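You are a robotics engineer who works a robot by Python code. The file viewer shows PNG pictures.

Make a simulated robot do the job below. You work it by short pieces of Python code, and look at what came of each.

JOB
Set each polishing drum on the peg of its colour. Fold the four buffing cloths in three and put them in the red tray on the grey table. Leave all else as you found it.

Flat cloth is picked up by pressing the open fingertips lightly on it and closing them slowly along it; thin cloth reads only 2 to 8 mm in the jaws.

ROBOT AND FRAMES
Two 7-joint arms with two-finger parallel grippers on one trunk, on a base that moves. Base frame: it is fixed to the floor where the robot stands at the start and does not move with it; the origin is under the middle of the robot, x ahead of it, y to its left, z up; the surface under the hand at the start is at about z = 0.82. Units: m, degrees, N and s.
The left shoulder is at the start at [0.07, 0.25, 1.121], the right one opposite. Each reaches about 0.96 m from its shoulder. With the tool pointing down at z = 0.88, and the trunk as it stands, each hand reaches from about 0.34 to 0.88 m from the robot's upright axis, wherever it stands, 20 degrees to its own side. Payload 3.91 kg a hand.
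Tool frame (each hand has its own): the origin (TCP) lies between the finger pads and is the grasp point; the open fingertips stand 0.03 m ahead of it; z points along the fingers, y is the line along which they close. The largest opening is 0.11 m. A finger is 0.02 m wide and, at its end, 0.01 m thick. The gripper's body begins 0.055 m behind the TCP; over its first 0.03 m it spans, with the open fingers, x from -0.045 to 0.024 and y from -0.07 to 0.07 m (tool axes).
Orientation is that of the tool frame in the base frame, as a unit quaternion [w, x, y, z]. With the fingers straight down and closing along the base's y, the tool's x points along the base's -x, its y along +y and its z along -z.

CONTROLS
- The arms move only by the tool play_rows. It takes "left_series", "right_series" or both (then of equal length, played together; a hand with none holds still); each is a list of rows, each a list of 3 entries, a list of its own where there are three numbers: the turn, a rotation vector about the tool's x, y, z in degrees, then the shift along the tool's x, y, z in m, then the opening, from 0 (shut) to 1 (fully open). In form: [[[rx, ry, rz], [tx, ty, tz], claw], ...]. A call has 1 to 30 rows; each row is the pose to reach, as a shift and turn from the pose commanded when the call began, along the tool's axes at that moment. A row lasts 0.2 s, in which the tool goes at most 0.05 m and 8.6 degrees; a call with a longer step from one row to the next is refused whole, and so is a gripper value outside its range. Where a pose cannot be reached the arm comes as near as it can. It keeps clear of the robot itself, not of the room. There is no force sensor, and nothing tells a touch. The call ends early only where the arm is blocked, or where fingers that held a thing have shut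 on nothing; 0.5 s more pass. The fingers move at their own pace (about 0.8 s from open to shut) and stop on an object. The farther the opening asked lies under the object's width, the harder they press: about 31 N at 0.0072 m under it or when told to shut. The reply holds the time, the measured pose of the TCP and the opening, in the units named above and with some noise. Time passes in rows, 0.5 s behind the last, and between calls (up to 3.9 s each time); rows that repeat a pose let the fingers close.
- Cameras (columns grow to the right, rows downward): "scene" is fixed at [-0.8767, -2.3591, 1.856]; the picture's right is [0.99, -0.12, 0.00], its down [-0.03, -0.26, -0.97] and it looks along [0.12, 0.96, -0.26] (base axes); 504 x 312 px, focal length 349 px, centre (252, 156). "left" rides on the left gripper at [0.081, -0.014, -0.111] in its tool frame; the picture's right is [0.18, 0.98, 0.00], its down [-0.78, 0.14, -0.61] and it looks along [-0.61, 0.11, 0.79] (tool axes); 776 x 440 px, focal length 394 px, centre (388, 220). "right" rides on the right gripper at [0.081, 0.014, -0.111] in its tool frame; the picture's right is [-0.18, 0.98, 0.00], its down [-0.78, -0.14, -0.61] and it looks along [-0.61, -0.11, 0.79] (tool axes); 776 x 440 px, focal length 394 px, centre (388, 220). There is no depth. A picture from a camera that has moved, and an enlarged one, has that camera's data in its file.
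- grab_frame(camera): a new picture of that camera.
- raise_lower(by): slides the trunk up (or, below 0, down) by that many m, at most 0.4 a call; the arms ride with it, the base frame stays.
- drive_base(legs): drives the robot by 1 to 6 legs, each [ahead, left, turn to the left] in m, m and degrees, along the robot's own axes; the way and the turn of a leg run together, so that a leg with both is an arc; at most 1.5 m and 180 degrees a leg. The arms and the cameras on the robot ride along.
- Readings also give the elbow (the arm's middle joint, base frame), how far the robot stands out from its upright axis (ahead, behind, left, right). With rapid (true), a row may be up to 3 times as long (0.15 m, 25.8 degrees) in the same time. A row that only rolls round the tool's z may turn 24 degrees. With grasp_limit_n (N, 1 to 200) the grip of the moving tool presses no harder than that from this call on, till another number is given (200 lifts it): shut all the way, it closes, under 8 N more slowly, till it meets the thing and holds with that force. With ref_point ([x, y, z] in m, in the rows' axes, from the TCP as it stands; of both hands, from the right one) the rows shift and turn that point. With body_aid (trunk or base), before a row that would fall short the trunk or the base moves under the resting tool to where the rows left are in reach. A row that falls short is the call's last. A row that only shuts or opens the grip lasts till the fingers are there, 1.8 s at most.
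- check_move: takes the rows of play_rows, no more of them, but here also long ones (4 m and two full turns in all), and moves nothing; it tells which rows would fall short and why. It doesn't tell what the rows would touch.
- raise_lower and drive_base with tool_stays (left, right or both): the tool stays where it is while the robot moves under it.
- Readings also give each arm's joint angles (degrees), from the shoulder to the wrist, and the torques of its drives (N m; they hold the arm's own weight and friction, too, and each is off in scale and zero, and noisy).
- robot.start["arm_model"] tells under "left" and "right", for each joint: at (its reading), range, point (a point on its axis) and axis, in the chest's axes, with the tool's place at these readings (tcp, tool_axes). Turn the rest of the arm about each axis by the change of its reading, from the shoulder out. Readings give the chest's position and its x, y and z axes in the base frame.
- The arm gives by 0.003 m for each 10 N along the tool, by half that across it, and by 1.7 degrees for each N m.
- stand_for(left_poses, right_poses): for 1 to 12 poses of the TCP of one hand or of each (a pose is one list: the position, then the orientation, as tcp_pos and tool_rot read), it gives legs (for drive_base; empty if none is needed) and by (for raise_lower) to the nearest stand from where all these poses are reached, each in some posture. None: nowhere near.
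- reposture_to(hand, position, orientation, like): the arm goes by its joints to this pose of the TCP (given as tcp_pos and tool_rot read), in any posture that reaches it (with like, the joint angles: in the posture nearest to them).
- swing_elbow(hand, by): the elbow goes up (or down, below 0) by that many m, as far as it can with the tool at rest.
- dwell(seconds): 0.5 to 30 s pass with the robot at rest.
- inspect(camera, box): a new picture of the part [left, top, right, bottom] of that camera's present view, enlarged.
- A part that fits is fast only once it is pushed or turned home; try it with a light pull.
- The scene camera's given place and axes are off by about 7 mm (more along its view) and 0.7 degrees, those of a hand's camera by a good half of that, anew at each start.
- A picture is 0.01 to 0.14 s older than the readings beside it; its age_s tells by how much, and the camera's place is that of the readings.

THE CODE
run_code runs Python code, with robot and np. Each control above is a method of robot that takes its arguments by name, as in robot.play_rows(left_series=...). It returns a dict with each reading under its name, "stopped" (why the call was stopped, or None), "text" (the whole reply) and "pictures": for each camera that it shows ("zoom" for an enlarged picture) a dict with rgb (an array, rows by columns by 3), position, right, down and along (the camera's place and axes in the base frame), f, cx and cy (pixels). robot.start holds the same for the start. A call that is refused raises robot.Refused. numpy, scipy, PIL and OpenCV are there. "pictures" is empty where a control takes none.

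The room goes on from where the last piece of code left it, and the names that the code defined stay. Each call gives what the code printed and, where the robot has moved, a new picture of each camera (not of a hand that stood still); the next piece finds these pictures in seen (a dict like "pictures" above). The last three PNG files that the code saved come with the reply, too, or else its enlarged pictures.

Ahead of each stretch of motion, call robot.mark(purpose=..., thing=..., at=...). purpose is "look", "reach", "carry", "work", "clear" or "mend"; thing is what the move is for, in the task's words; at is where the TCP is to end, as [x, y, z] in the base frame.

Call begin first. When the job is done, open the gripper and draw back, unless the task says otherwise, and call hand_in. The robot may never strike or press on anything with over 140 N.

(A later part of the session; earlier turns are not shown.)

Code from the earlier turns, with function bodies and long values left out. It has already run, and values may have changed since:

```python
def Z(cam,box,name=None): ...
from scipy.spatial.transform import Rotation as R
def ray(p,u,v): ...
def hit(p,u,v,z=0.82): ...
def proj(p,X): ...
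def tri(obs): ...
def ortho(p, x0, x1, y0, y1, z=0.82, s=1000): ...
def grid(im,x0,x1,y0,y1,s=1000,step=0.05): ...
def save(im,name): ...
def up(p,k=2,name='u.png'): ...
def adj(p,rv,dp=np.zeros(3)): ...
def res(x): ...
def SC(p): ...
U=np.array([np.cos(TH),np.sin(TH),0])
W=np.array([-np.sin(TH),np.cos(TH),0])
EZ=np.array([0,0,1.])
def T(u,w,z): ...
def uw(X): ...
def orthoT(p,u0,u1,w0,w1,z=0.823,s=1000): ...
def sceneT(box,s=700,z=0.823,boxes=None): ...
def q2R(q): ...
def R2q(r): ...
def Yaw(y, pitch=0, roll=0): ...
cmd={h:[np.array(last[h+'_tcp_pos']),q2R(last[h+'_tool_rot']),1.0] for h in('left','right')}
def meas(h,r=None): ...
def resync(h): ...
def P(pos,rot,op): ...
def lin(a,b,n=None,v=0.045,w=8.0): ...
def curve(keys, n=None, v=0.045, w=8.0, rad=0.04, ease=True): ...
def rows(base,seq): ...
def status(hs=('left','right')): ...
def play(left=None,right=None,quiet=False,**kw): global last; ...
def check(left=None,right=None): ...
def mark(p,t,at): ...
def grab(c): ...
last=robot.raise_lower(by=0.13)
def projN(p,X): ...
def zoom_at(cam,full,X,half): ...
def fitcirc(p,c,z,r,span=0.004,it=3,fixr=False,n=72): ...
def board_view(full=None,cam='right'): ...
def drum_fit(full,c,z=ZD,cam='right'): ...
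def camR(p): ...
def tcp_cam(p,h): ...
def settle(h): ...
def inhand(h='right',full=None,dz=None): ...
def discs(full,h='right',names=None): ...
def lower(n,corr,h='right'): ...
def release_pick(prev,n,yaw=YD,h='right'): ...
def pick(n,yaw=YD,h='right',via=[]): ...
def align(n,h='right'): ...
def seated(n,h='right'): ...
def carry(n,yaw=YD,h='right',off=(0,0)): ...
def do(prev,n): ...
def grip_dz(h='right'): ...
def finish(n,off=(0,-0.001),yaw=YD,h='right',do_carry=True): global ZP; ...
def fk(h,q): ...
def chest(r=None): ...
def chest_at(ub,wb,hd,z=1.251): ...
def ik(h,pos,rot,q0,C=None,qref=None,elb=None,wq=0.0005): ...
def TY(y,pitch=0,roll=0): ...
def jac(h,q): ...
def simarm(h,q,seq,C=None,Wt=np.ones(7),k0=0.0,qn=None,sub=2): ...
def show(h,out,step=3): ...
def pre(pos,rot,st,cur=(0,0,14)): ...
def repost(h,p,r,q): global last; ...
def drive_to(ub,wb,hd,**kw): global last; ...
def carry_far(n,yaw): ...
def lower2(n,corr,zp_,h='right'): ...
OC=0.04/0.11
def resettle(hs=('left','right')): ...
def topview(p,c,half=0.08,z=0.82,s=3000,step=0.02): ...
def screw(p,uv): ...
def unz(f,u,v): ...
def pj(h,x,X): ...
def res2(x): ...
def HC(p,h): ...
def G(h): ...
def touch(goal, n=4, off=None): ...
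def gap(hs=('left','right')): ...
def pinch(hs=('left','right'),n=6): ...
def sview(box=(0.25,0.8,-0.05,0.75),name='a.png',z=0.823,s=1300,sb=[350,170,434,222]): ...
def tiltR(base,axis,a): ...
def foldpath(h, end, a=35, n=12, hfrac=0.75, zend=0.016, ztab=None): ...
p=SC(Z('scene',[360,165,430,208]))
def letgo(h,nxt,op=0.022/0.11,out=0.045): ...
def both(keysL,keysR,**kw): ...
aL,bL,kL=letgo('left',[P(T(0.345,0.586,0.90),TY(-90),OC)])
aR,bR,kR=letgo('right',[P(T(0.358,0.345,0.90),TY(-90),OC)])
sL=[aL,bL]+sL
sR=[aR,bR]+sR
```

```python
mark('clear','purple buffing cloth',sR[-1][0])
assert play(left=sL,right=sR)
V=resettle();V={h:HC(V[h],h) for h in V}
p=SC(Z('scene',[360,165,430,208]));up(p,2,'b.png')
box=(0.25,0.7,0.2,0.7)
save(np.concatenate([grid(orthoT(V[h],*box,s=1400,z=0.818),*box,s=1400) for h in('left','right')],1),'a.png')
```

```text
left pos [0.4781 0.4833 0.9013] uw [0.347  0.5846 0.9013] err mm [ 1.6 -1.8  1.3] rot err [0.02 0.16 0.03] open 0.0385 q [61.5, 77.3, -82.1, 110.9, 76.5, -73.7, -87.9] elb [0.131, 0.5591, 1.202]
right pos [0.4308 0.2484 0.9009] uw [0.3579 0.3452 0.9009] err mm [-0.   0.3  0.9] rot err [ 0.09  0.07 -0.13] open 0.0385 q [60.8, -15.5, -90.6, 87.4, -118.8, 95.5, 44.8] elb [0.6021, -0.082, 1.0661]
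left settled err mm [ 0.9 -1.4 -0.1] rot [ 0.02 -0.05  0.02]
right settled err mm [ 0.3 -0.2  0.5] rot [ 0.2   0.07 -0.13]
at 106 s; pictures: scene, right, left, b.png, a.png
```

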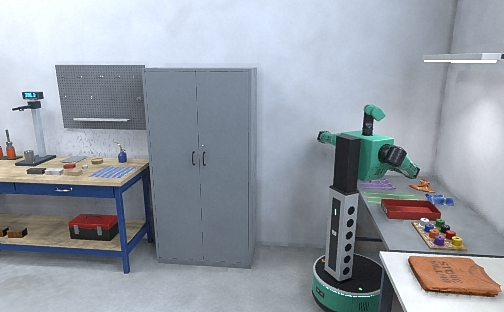

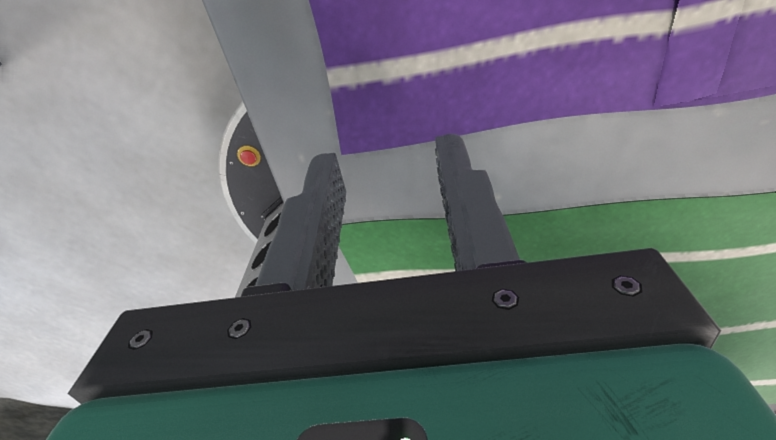

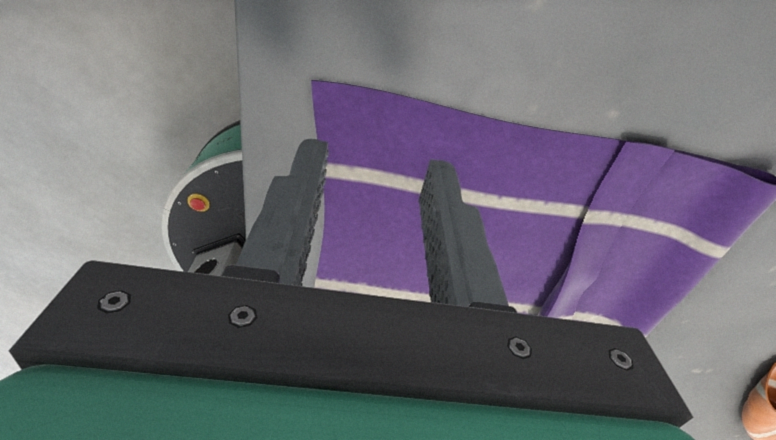

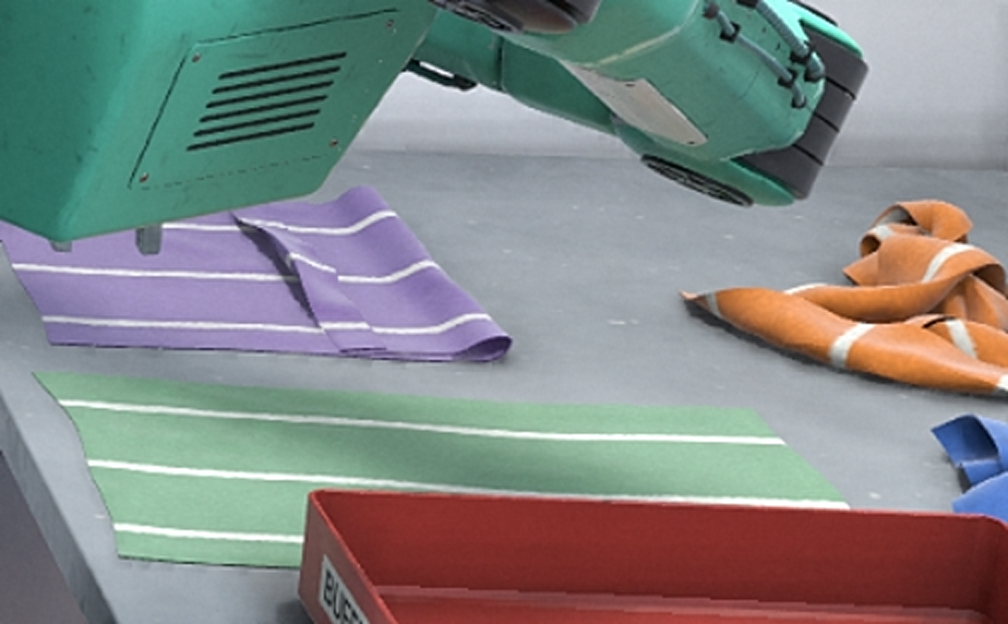

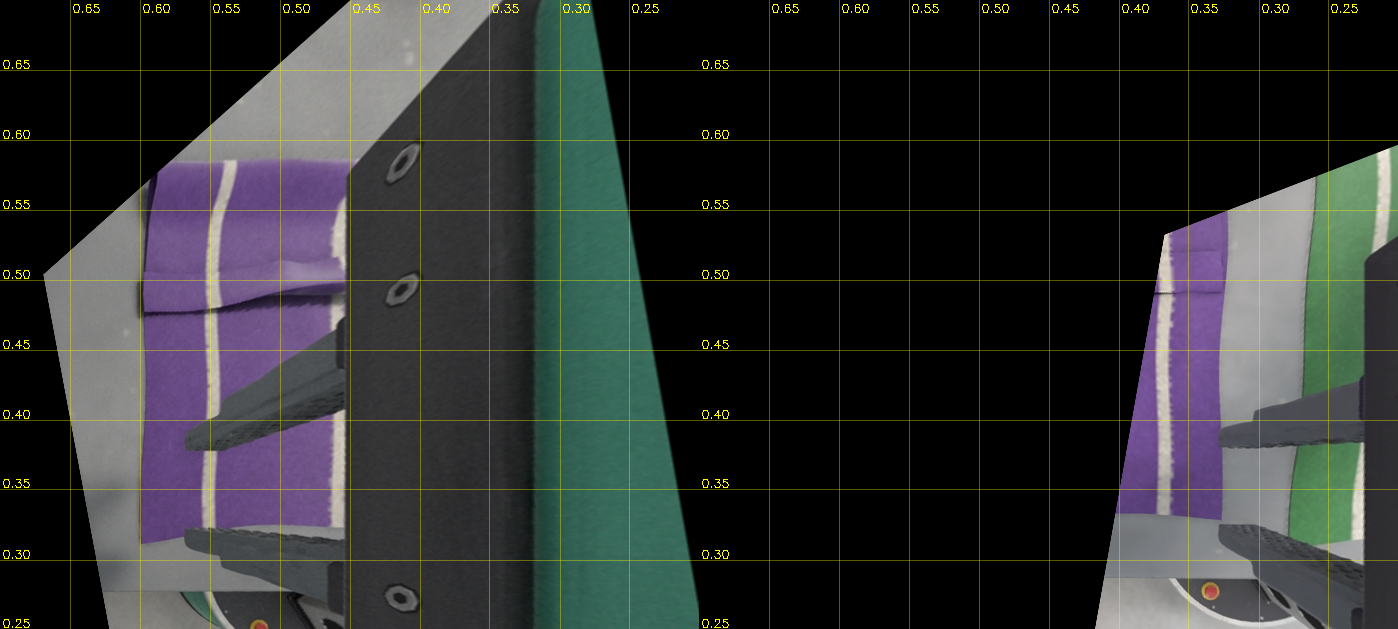

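```python
a=Z('left',[530,110,776,330]);b=Z('right',[610,0,776,130]);c=Z('scene',[372,177,400,194])
```

```text
at 106 s; pictures: 280_zoom.png, 281_zoom.png, 282_zoom.png
```

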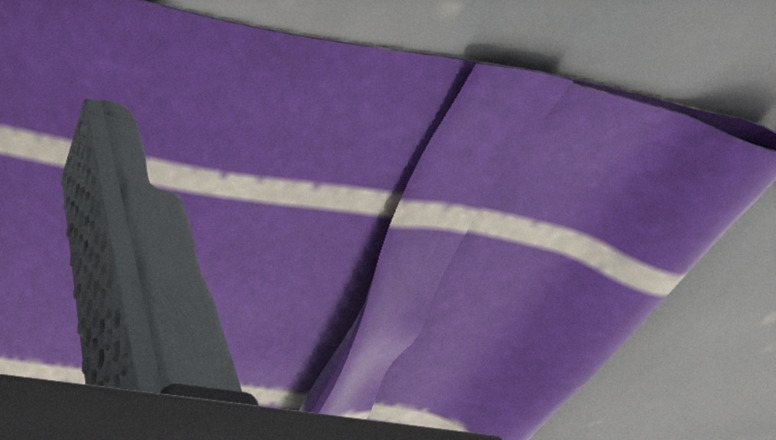

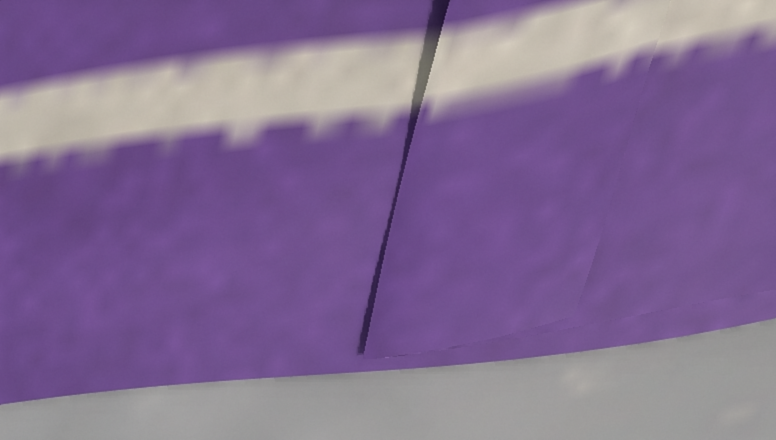

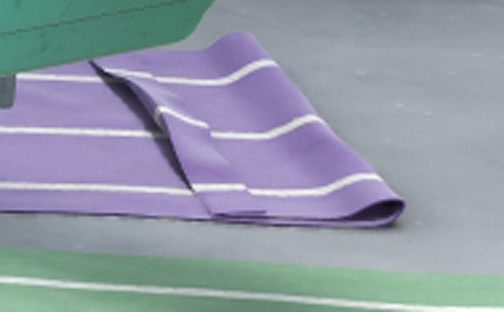

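```python
def hitw(p,u,v,w):
    o,d=ray(p,u,v);t=(w-o@W)/(d@W);return o+t*d
cs=SC(c)
print('base stripe',uw(hit(cs,100,131,0.823)),'apex',uw(hitw(cs,157,109,0.460)),'edge',uw(hitw(cs,208,128,0.460)),'loop top',uw(hitw(cs,305,117,0.460)),uw(hitw(cs,322,120,0.460)))
print('right stripe',uw(hit(cs,100,184,0.823)),uw(hitw(cs,193,187,0.369)),uw(hitw(cs,246,187,0.369)),uw(hitw(cs,380,177,0.369)))
print('loop side',uw(hitw(cs,404,209,0.325)),uw(hitw(cs,390,199,0.325)))
a2=Z('left',[520,250,660,329]);b2=Z('left',[660,140,776,215]);up(c,2,'c.png');save(a2['rgb'],'a.png');save(b2['rgb'],'b.png')
```

```text
base stripe [0.46548701 0.4594765  0.823     ] apex [0.49428509 0.46       0.83652574] edge [0.52187235 0.46       0.82667151] loop top [0.5717091  0.46       0.83485118] [0.5806917  0.46       0.83347407]
right stripe [0.44676569 0.37484415 0.823     ] [0.49265643 0.369      0.82527873] [0.51948576 0.369      0.82633071] [0.5864994  0.369      0.83452709]
loop side [0.58685293 0.325      0.83318643] [0.57936775 0.325      0.83838326]
at 106 s; pictures: c.png, a.png, b.png
```

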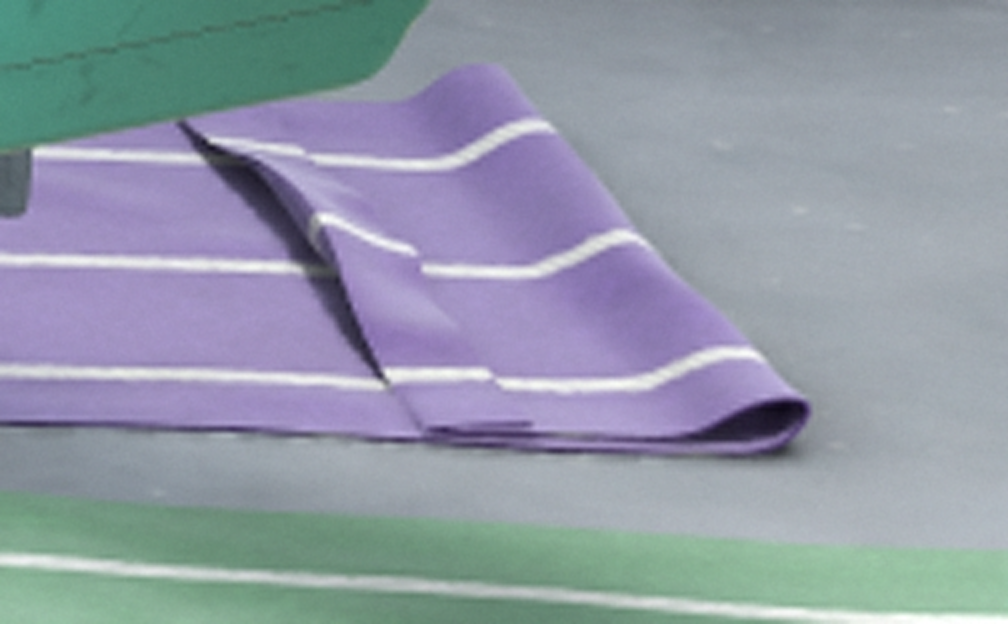

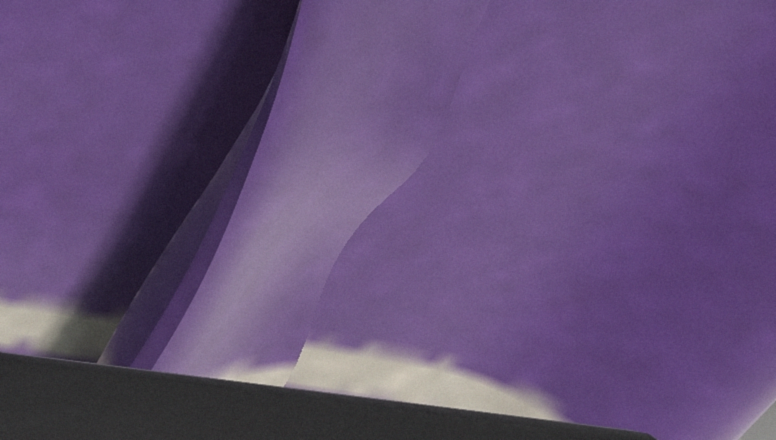

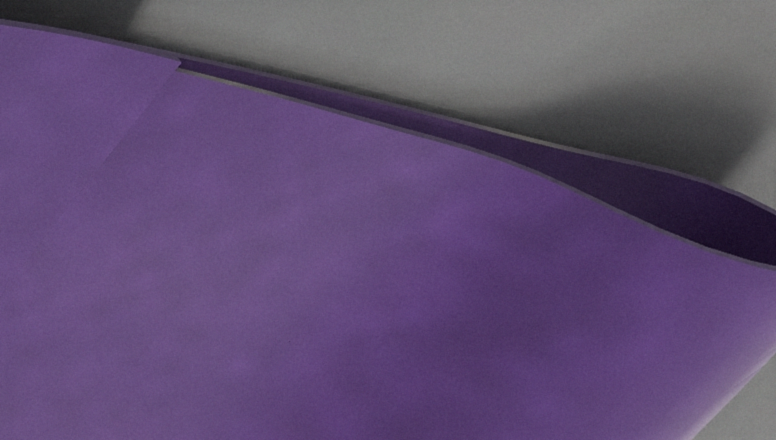

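```python
mark('mend','purple buffing cloth',T(0.494,0.462,0.852))
s=curve([cmd['left'],P(T(0.494,0.462,0.895),TY(-90),OC),P(T(0.494,0.462,0.872),TY(-90),OC)],rad=0.02,v=0.04)
show('left',simarm('left',last['left_joint angles'],s),3)
assert play(left=s)
g=G('left');zl=HC(Z('left',[250,20,520,200]),'left')
save(topview(g,(0.5,0.47),half=0.07,z=0.828),'a.png');save(zl['rgb'],'b.png')
```

```text
l 0 [ 62  75 -82 111  76 -75 -85] elb [0.   0.58 1.19] err 0.0
  l 3 [ 63  62 -82 111  72 -80 -73] elb [0.09 0.59 1.16] err 0.0
  l 6 [ 63  52 -84 107  69 -80 -68] elb [0.15 0.58 1.13] err 0.0
  l 6 [ 63  52 -84 107  69 -80 -68] elb [0.15 0.58 1.13] err 0.0
left pos [0.5915 0.3282 0.8735] uw [0.4945 0.4615 0.8735] err mm [ 0.4 -0.6  1.5] rot err [ 0.02  0.16 -0.06] open 0.0385 q [63.9, 52.4, -85.0, 107.3, 69.8, -79.9, -67.1] elb [0.2881, 0.5268, 1.1389]
at 108 s; pictures: scene, left, a.png, b.png
```

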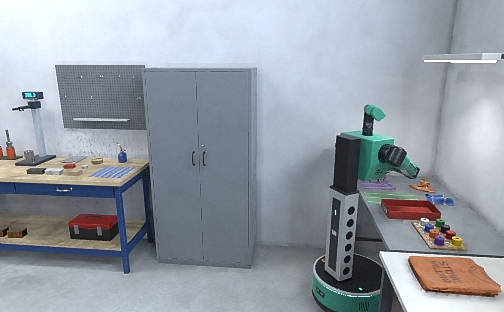

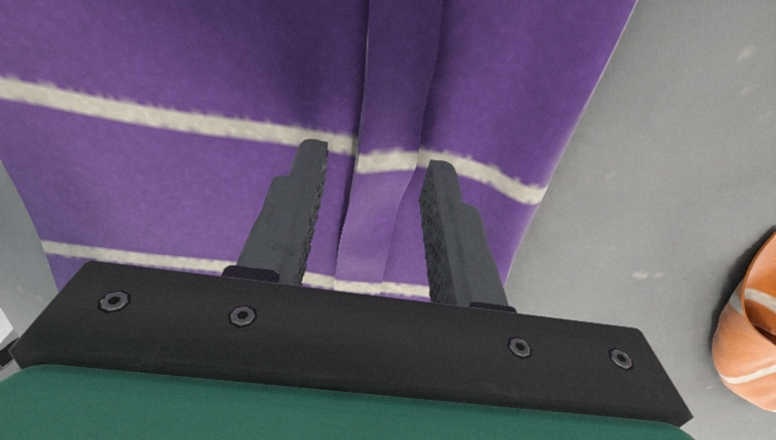

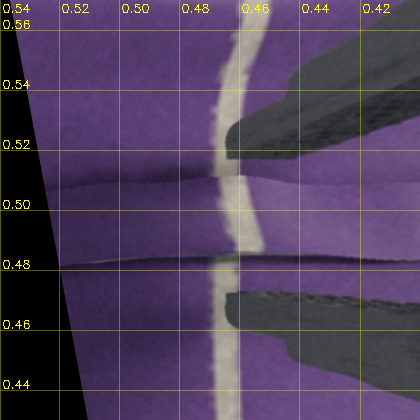

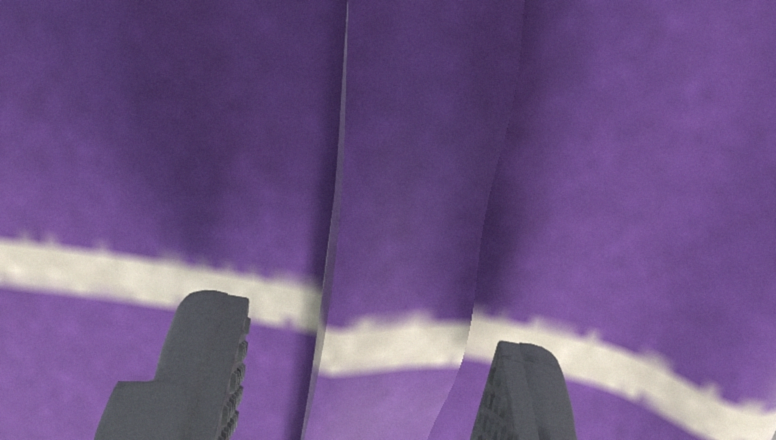

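```python
resettle(['left'])
touch({'left':P(T(0.496,0.462,0.8515),TY(-90),OC)},n=3)
pinch(['left'],n=5)
zl=Z('left',[250,20,520,200]);c=Z('scene',[372,177,400,194])
```

```text
left settled err mm [-0.3 -0.2 -0. ] rot [ 0.09  0.01 -0.02]
left at [0.4963 0.4622 0.8513] err mm [ 0.3  0.2 -0.2] open 0.0385 tq [19.31, 5.98, 9.2, 3.88] elb [0.16 0.58 1.13]
left at [0.4959 0.462  0.8524] err mm [-0.1  0.   0.9] open 0.0086 tq [17.78, 6.26, 8.33, 3.57] elb [0.15 0.58 1.13]
at 116 s; pictures: scene, left, 294_zoom.png, 295_zoom.png
```

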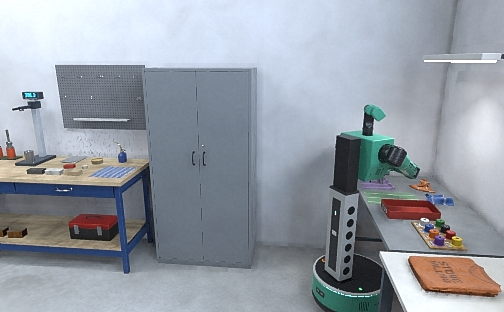

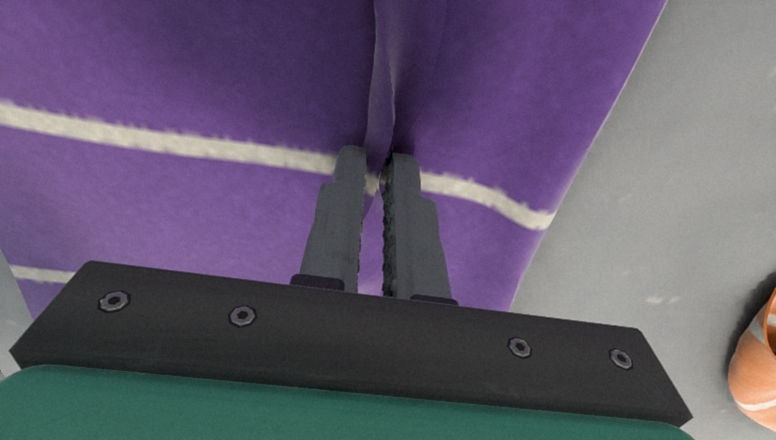

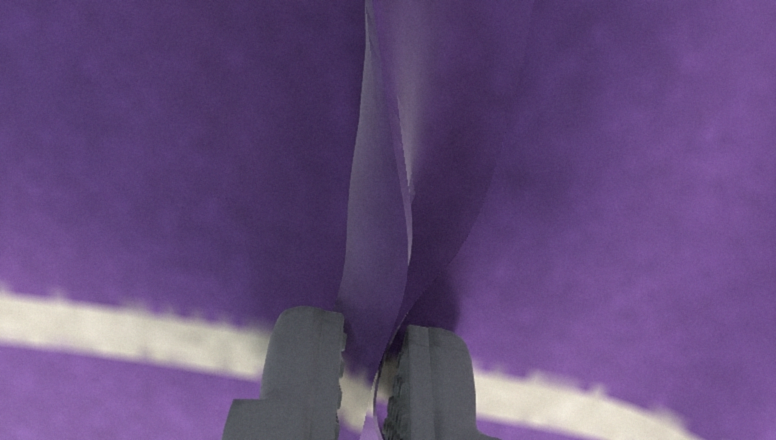

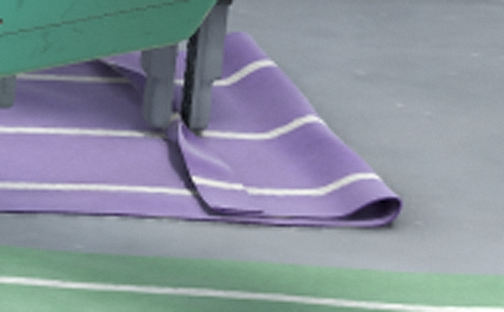

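```python
def tipP(u,w,z,r,o): return P(T(u,w,z)-r.apply([0,0,0.03]),r,o)
rb=tiltR(TY(-90),W,25);print(rb.apply([0,0,1])@U)
mark('mend','purple buffing cloth',T(0.57,0.462,0.92))
s=curve([cmd['left'],tipP(0.515,0.462,0.87,tiltR(TY(-90),W,10),0),tipP(0.565,0.462,0.893,rb,0)],v=0.025,rad=0.03)
play(left=s)
zl=Z('left',[200,0,560,240]);c=Z('scene',[368,170,404,194]);up(c,2,'a.png');save(zl['rgb'],'b.png')
```

```text
-0.42261826174069955
left pos [0.673  0.3082 0.9213] uw [0.5784 0.4619 0.9213] err mm [ 0.7 -0.3  1.1] rot err [ 0.03  0.02 -0.15] open 0.0027 q [74.9, 31.6, -89.3, 80.6, 85.4, -104.6, -72.9] elb [0.424, 0.4552, 1.16]
at 117 s; pictures: scene, left, a.png, b.png
```

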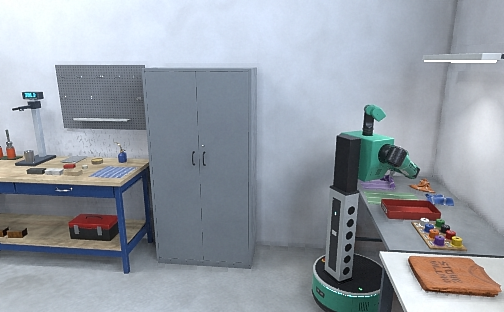

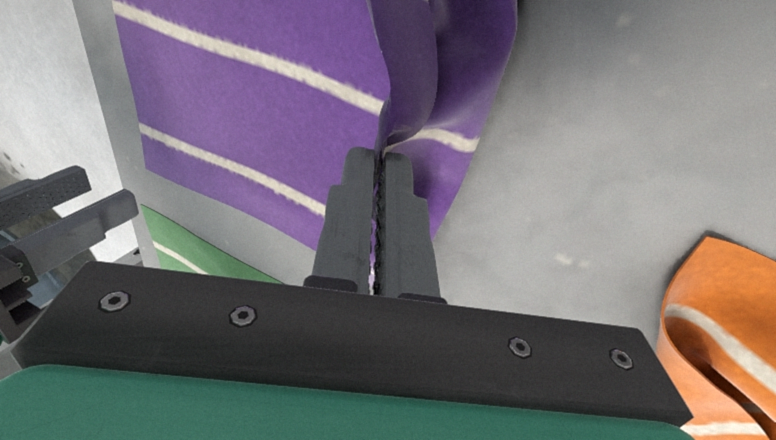

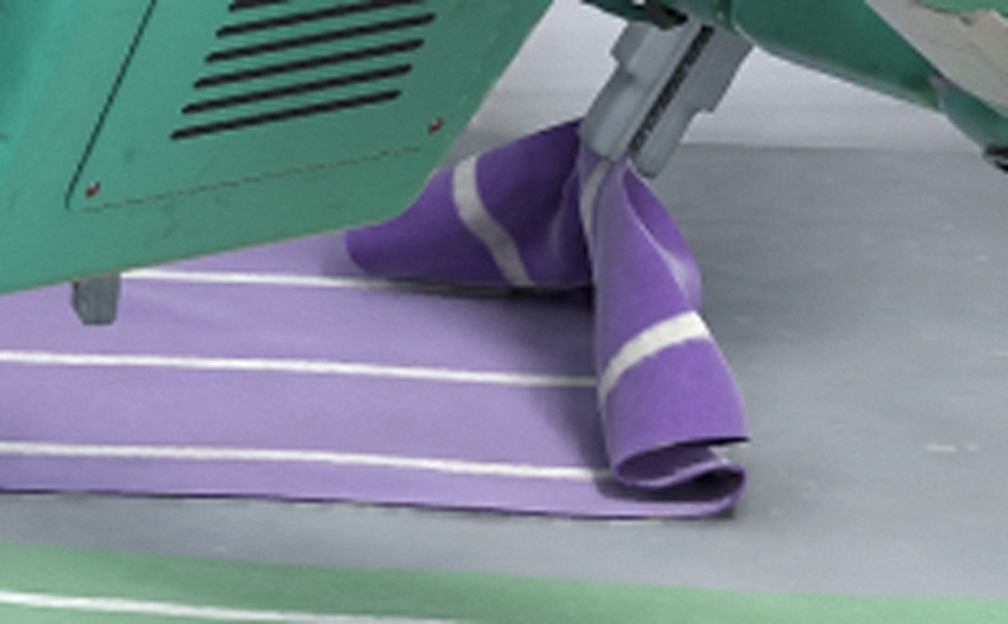

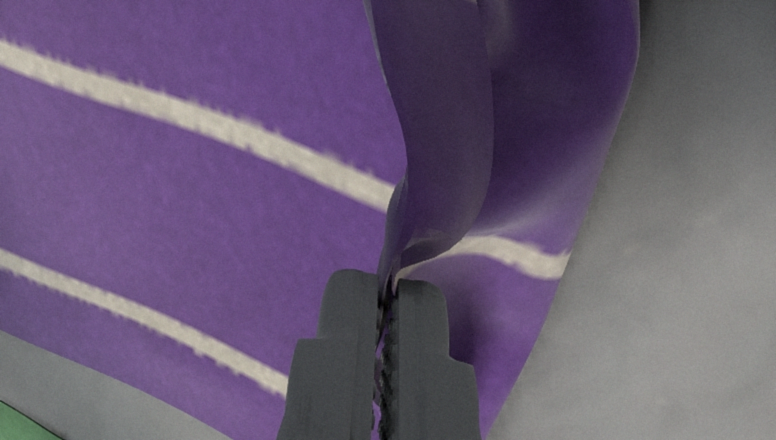

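```python
mark('mend','purple buffing cloth',T(0.53,0.462,1.0))
s=curve([cmd['left'],tipP(0.555,0.462,0.93,tiltR(TY(-90),W,10),0),tipP(0.52,0.462,0.972,TY(-90),0)],v=0.025,rad=0.03)
play(left=s)
c=Z('scene',[360,160,412,196]);up(c,2,'a.png')
```

```text
left pos [0.6176 0.3216 1.0031] uw [0.5215 0.4615 1.0031] err mm [ 1.3 -0.9  1.1] rot err [-0.07  0.09 -0.22] open 0.0027 q [75.8, 51.5, -80.3, 109.5, 81.1, -91.6, -66.1] elb [0.3109, 0.5311, 1.189]
at 120 s; pictures: scene, left, a.png
```

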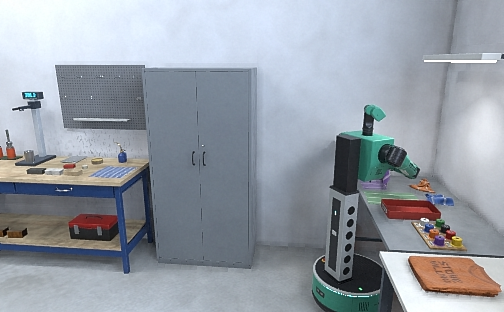

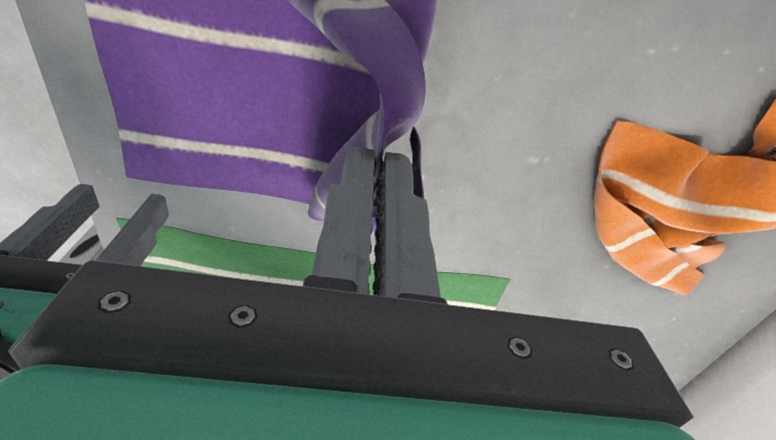

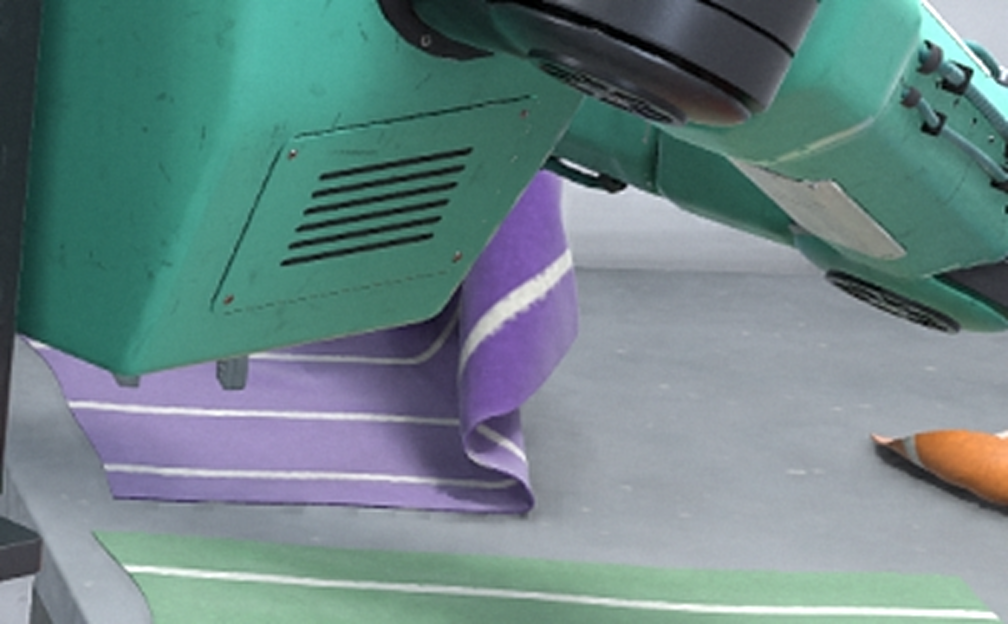

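```python
mark('mend','purple buffing cloth',T(0.48,0.462,0.86))
s=curve([cmd['left'],tipP(0.56,0.462,0.925,TY(-90),0),tipP(0.55,0.462,0.88,tiltR(TY(-90),W,-12),0),tipP(0.497,0.462,0.838,tiltR(TY(-90),W,-35),0)],v=0.04,rad=0.03,ease=False)
play(left=s)
c=Z('scene',[368,170,404,194]);up(c,2,'a.png')
```

```text
STOPPED t: 122.1
left_tcp_pos: [0.6027, 0.3252, 0.8828]
left_tool_rot: [0.177, 0.769, 0.599, 0.137]
left_opening: 0.0027
left_joint angles: [57.4, 61.6, -82.4, 116.2, 54.4, -54.5, -62.2]
left_joint torques: [15.33, 7.17, 8.67, 3.46, -0.17, -0.01, -0.24]
left_elbow: [0.221, 0.5441, 1.1418]
left hand out of reach, approached as far as the arm can: row 5 (row 5: the arm would meet the other arm; short by 0.005 m and 2.0 degrees)
right_tcp_pos: [0.4306, 0.2483, 0.9009]
right_tool_rot: [-0.002, 0.789, 0.615, 0.001]
right_opening: 0.0385
right_joint angles: [60.8, -15.5, -90.6, 87.4, -118.8, 95.5, 44.8]
right_joint torques: [25.79, -6.66, 6.82, 4.06, 0.04, -0.05, -0.13]
right_elbow: [0.6019, -0.0819, 1.066]
left joints allow a turn about the tool's z of: [140.0, 0.0]
trunk travel left (down, up): [-0.686, 0.254]
robot x, y, heading: [0.1829, -0.0947, 19.1]
stands out: [0.57, 0.29, 0.67, 0.32]
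chest position: [0.1848, -0.0923, 1.2509]
chest axes: [[0.9452, 0.3265, -0.0032], [-0.3265, 0.9452, -0.0023], [0.0023, 0.0032, 1.0]]
at 122 s; pictures: scene, left, a.png
```

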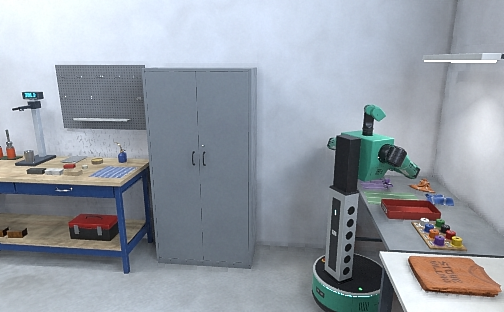

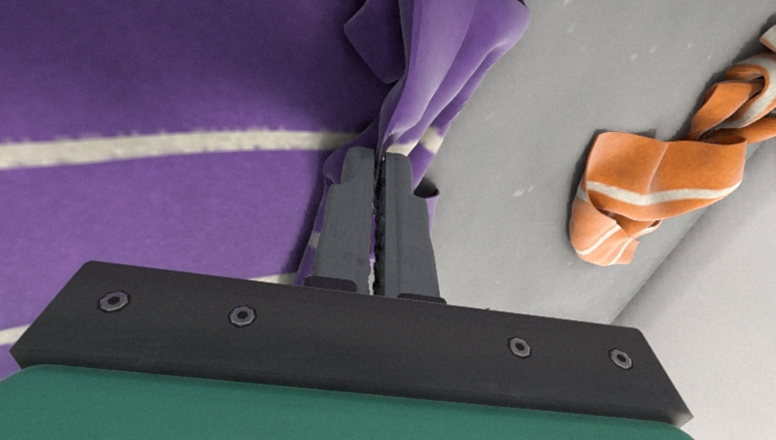

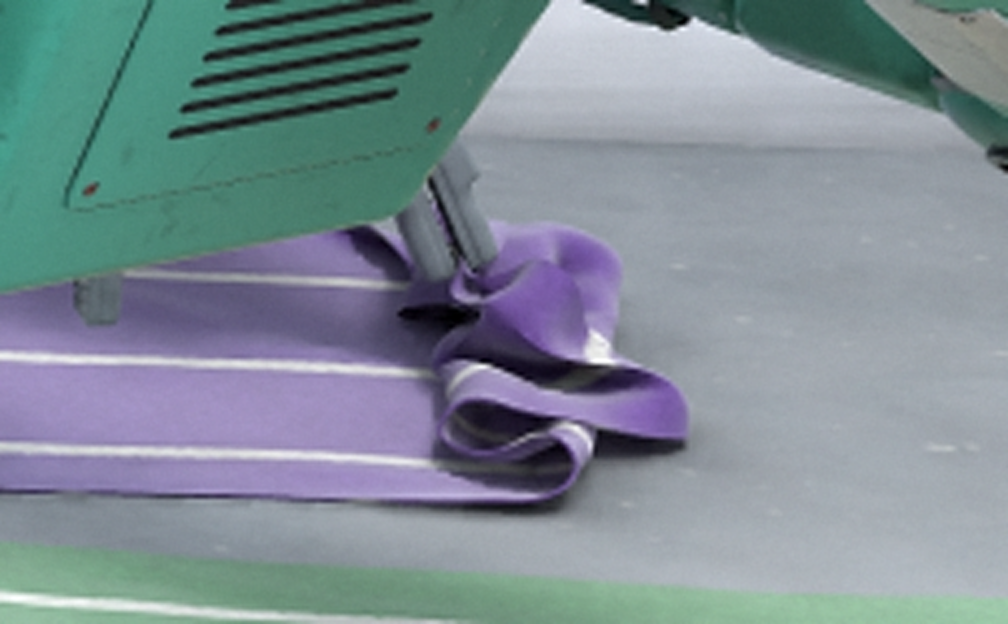

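```python
p_,tp,tr=settle('left');cmd['left'][0]=tp;cmd['left'][1]=tr
print(uw(tp+tr.apply([0,0,.03])))
mark('mend','purple buffing cloth',T(0.68,0.462,0.87))
s=curve([cmd['left'],tipP(0.57,0.462,0.885,TY(-90),0),tipP(0.64,0.462,0.875,TY(-90),0),tipP(0.678,0.462,0.842,TY(-90),0)],v=0.025,rad=0.03)
play(left=s)
c=Z('scene',[372,170,420,200]);up(c,2,'a.png')
```

```text
left settled err mm [-0.2  0.2 -1.8] rot [ 0.07 -0.05  0.08]
[0.51898366 0.46144417 0.85405913]
left pos [0.7703 0.2848 0.8736] uw [0.6785 0.4627 0.8736] err mm [0.7 0.5 1.6] rot err [-0.02 -0.16 -0.13] open 0.0027 q [70.1, 27.8, -84.8, 74.1, 74.0, -81.0, -76.4] elb [0.434, 0.434, 1.129]
at 124 s; pictures: scene, left, a.png
```

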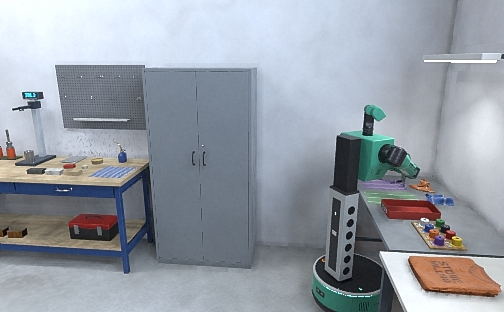

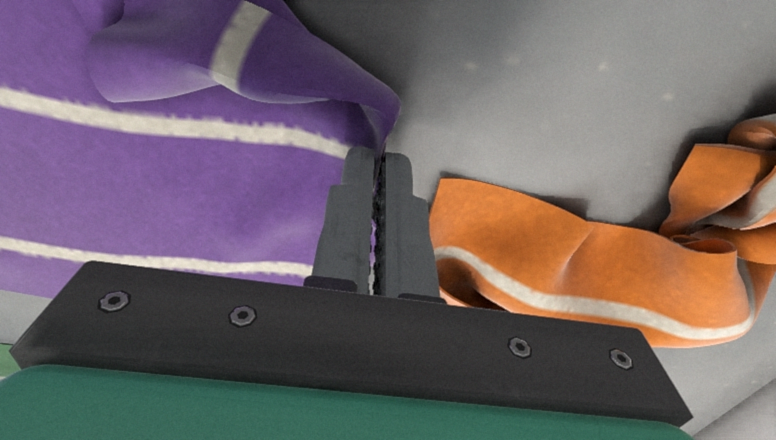

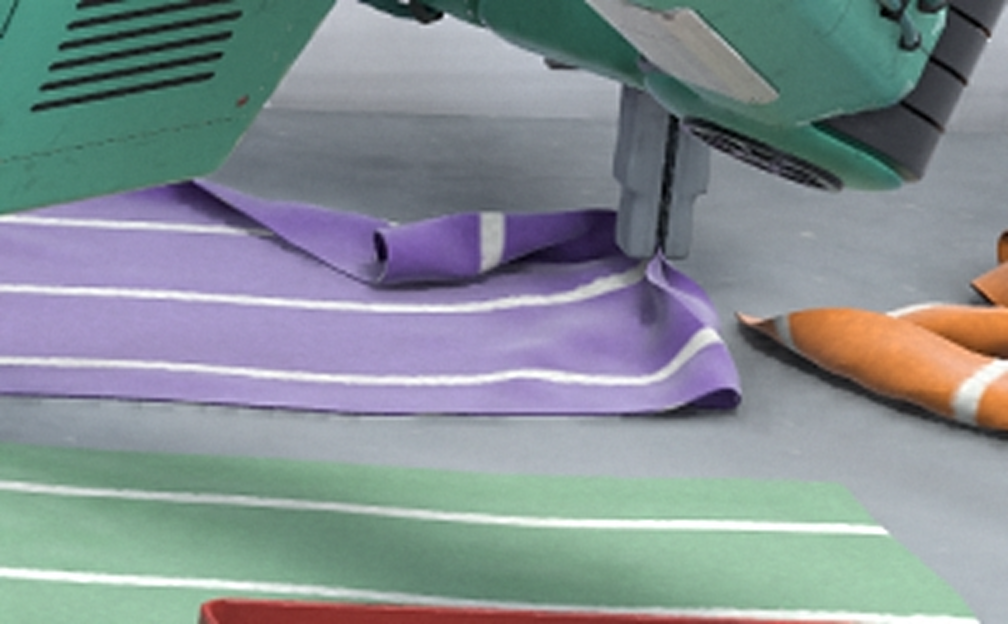

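```python
mark('mend','purple buffing cloth',T(0.6,0.5,0.93))
p0=cmd['left'][0]
play(left=[P(p0,TY(-90),0.2),P(p0+[0,0,0.002],TY(-90),0.42)]+curve([P(p0+[0,0,0.002],TY(-90),0.42),P(p0+[0,0,0.04],TY(-90),0.42),P(T(0.59,0.52,0.93),TY(-90),0.42)],v=0.035,rad=0.02))
c=SC(Z('scene',[372,170,420,200]));up(c,2,'a.png')
g=G('left');save(topview(g,(0.58,0.5),half=0.14,z=0.825,s=2500),'b.png')
```

```text
left pos [0.699  0.3622 0.9313] uw [0.5906 0.5205 0.9313] err mm [0.7 0.4 1.3] rot err [-0.25 -0.05 -0.06] open 0.0457 q [72.3, 43.4, -82.5, 88.8, 77.3, -84.7, -78.0] elb [0.3561, 0.504, 1.161]
at 127 s; pictures: scene, left, a.png, b.png
```

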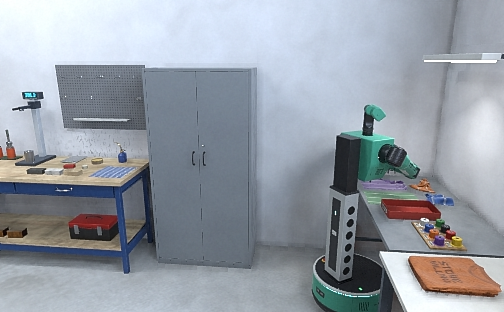

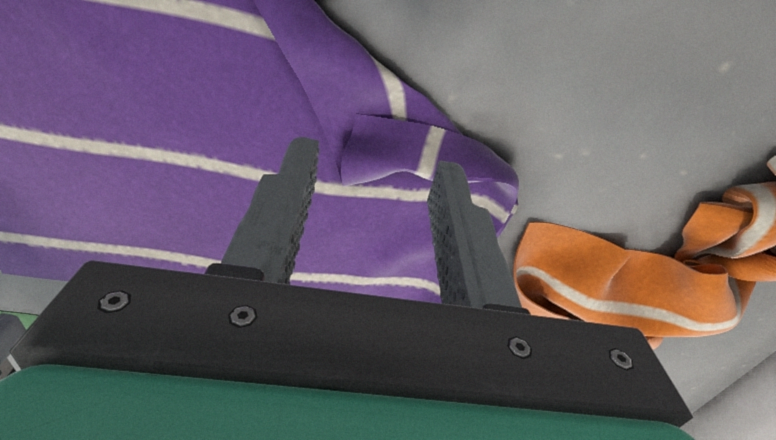

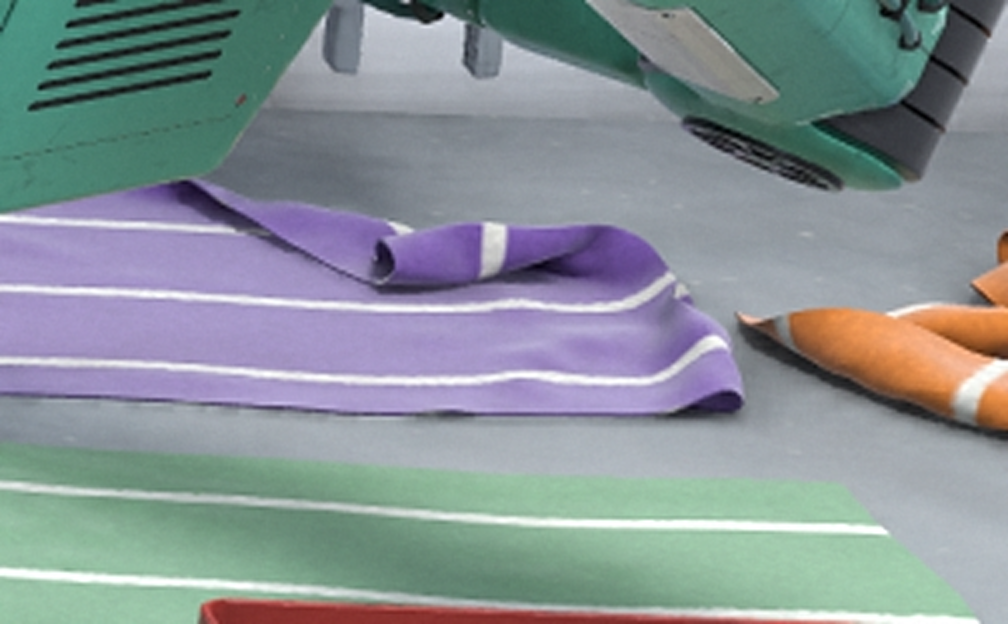

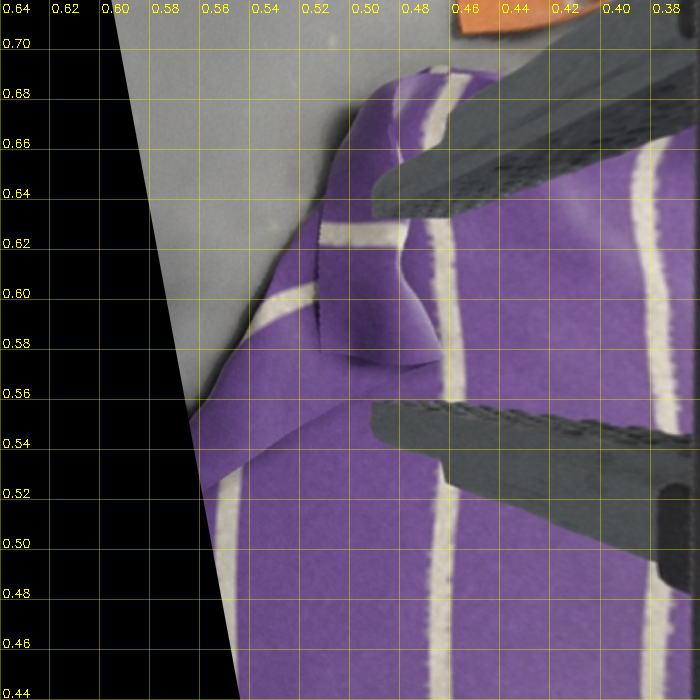

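```python
resettle(['left'])
mark('mend','purple buffing cloth',T(0.594,0.494,0.858))
o55=0.056/0.11
s=curve([cmd['left'],P(T(0.594,0.494,0.895),TY(0),o55)],w=8)
show('left',simarm('left',last['left_joint angles'],s),5);check(left=s)
assert play(left=s)
g2=G('left');zl=HC(Z('left',[250,20,520,200]),'left');save(zl['rgb'],'b.png')
save(topview(g2,(0.6,0.5),half=0.08,z=0.835),'a.png')
```

```text
left settled err mm [-0.   0.7 -0.2] rot [-0.26 -0.19 -0.06]
  l 0 [ 72  43 -83  88  77 -85 -74] elb [0.23 0.58 1.16] err 0.0
  l 5 [ 69  42 -81  88  75 -85 -35] elb [0.23 0.57 1.14] err 0.0
  l 10 [ 66  41 -78  89  72 -85   3] elb [0.23 0.57 1.12] err 0.0
  l 12 [ 65  40 -78  89  71 -86  14] elb [0.23 0.56 1.12] err 0.0
every row is in reach
left pos [0.6964 0.3353 0.8962] uw [0.5946 0.4938 0.8962] err mm [ 0.5 -0.3  1.2] rot err [ 0.04  0.34 -0.01] open 0.0547 q [65.8, 40.6, -78.1, 89.1, 71.7, -85.8, 14.3] elb [0.3609, 0.489, 1.124]
at 130 s; pictures: scene, left, b.png, a.png
```

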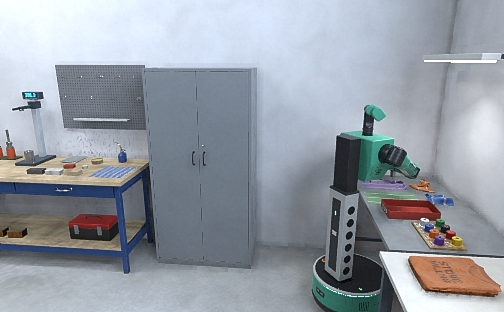

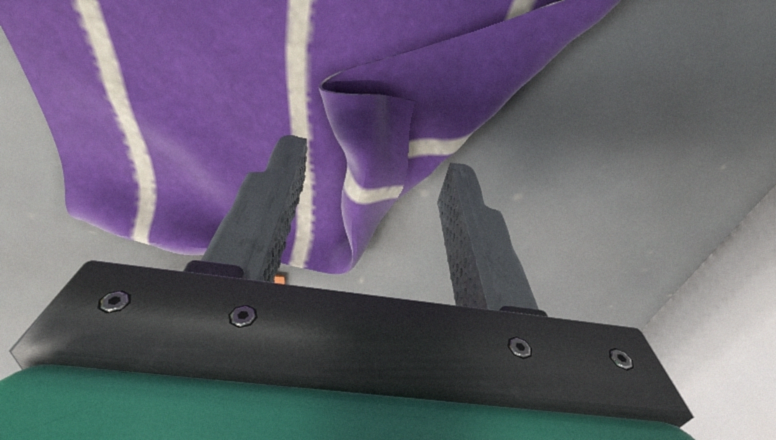

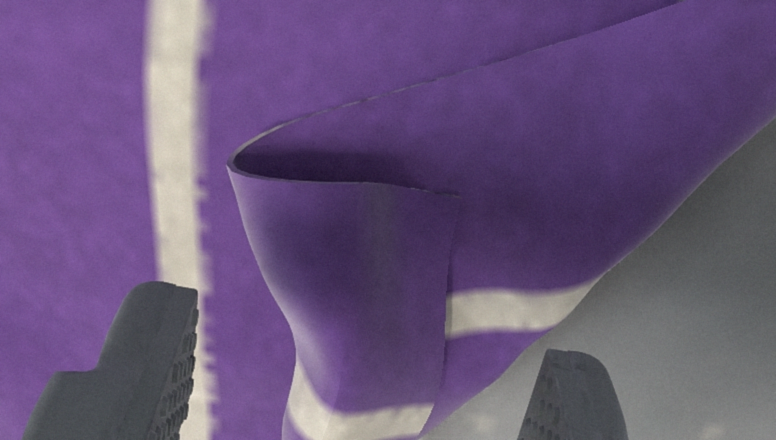

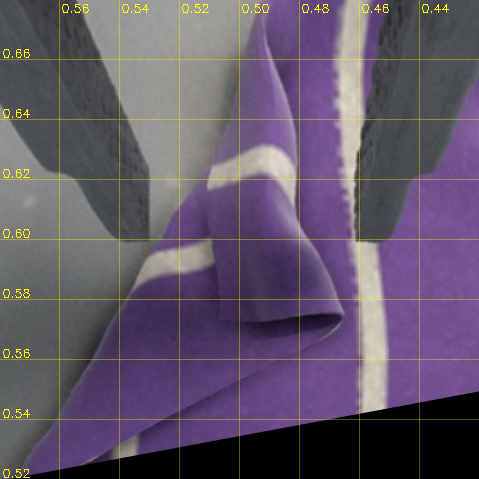

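```python
resettle(['left'])
touch({'left':P(T(0.588,0.486,0.857),TY(0),0.052/0.11)},n=3)
pinch(['left'],n=5)
s=curve([cmd['left'],tipP(0.605,0.505,0.868,TY(-25),0),tipP(0.645,0.56,0.865,TY(-70),0),tipP(0.665,0.585,0.84,TY(-90),0)],v=0.03,rad=0.03)
mark('mend','purple buffing cloth',s[-1][0])
if last['left_opening']>0.0012: play(left=s)
c=SC(Z('scene',[372,170,420,200]));up(c,2,'a.png')
```

```text
left settled err mm [ 0.3 -0.5 -0.2] rot [0.14 0.27 0.04]
left at [0.588  0.4862 0.8573] err mm [-0.   0.2  0.3] open 0.0517 tq [22.86, 3.53, 9.01, 3.72] elb [0.23 0.56 1.11]
left at [0.5881 0.4862 0.8579] err mm [0.1 0.2 0.9] open 0.0067 tq [23.05, 4.27, 9.53, 3.61] elb [0.23 0.56 1.11]
left pos [0.7869 0.4068 0.8719] uw [0.6651 0.5851 0.8719] err mm [0.1 0.1 1.9] rot err [0.   0.   0.35] open 0.0029 q [71.0, 30.7, -82.9, 59.9, 76.9, -79.4, -93.4] elb [0.4229, 0.449, 1.138]
at 141 s; pictures: scene, left, a.png
```

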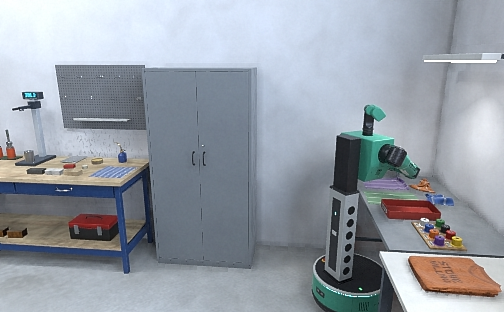

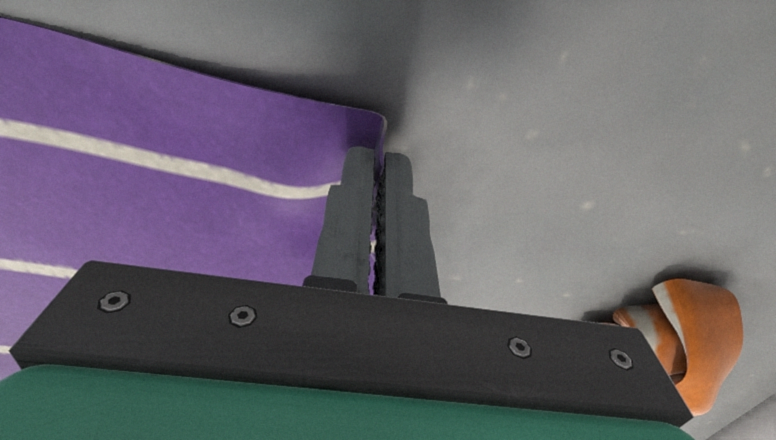

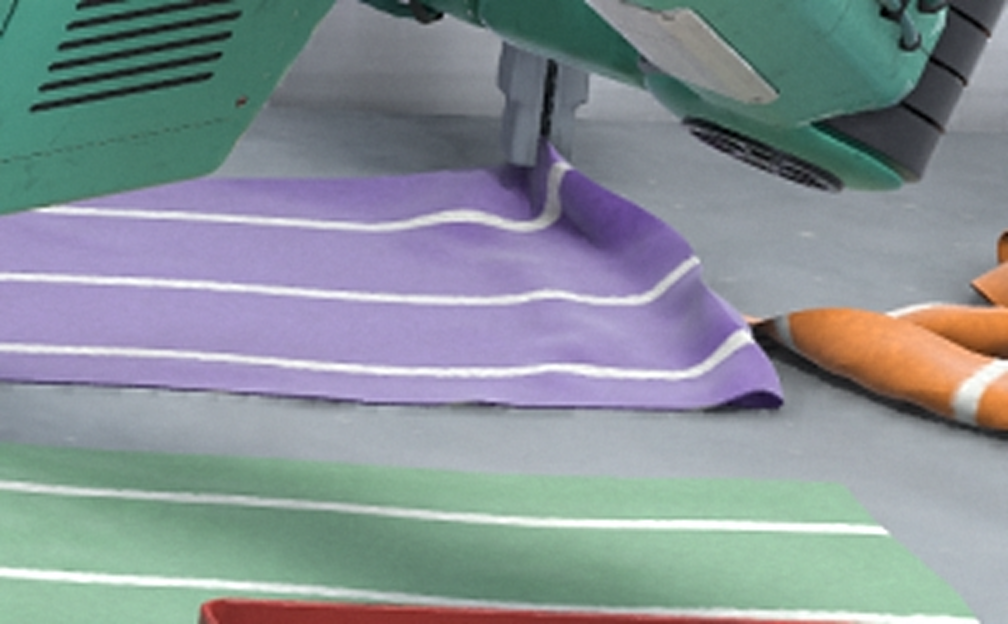

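```python
resettle(['left'])
mark('mend','purple buffing cloth',T(0.66,0.587,0.847))
r_=TY(-90)
s=lin(cmd['left'],P(T(0.678,0.587,0.847),r_,0),n=3)+lin(P(T(0.678,0.587,0.847),r_,0),P(T(0.664,0.587,0.847),r_,0.046/0.11),n=4)
play(left=s,quiet=True)
O1=0.027/0.11
mark('reach','purple buffing cloth',T(0.35,0.585,0.85))
play(left=curve([cmd['left'],P(T(0.66,0.587,0.905),r_,0.046/0.11),P(T(0.355,0.585,0.905),r_,O1)],rad=0.03))
c=SC(Z('scene',[362,170,420,206]));up(c,2,'a.png')
V=resettle();V={h:HC(V[h],h) for h in V}
save(np.concatenate([topview(V['left'],(0.37,0.58)),topview(V['right'],(0.37,0.34))],1),'b.png')
```

```text
left settled err mm [-0.9  0.4  0.7] rot [ 0.15 -0.23  0.28]
left pos [0.4869 0.4806 0.9062] uw [0.3562 0.5841 0.9062] err mm [ 0.9 -1.1  1.2] rot err [-0.02 -0.16  0.19] open 0.0266 q [62.6, 76.3, -82.3, 110.5, 76.7, -74.4, -87.2] elb [0.138, 0.559, 1.2021]
left settled err mm [ 0.  -0.8 -0.3] rot [ 0.03 -0.2   0.23]
right settled err mm [ 0.5  0.  -0. ] rot [ 0.21  0.07 -0.13]
at 145 s; pictures: scene, left, a.png, b.png
```

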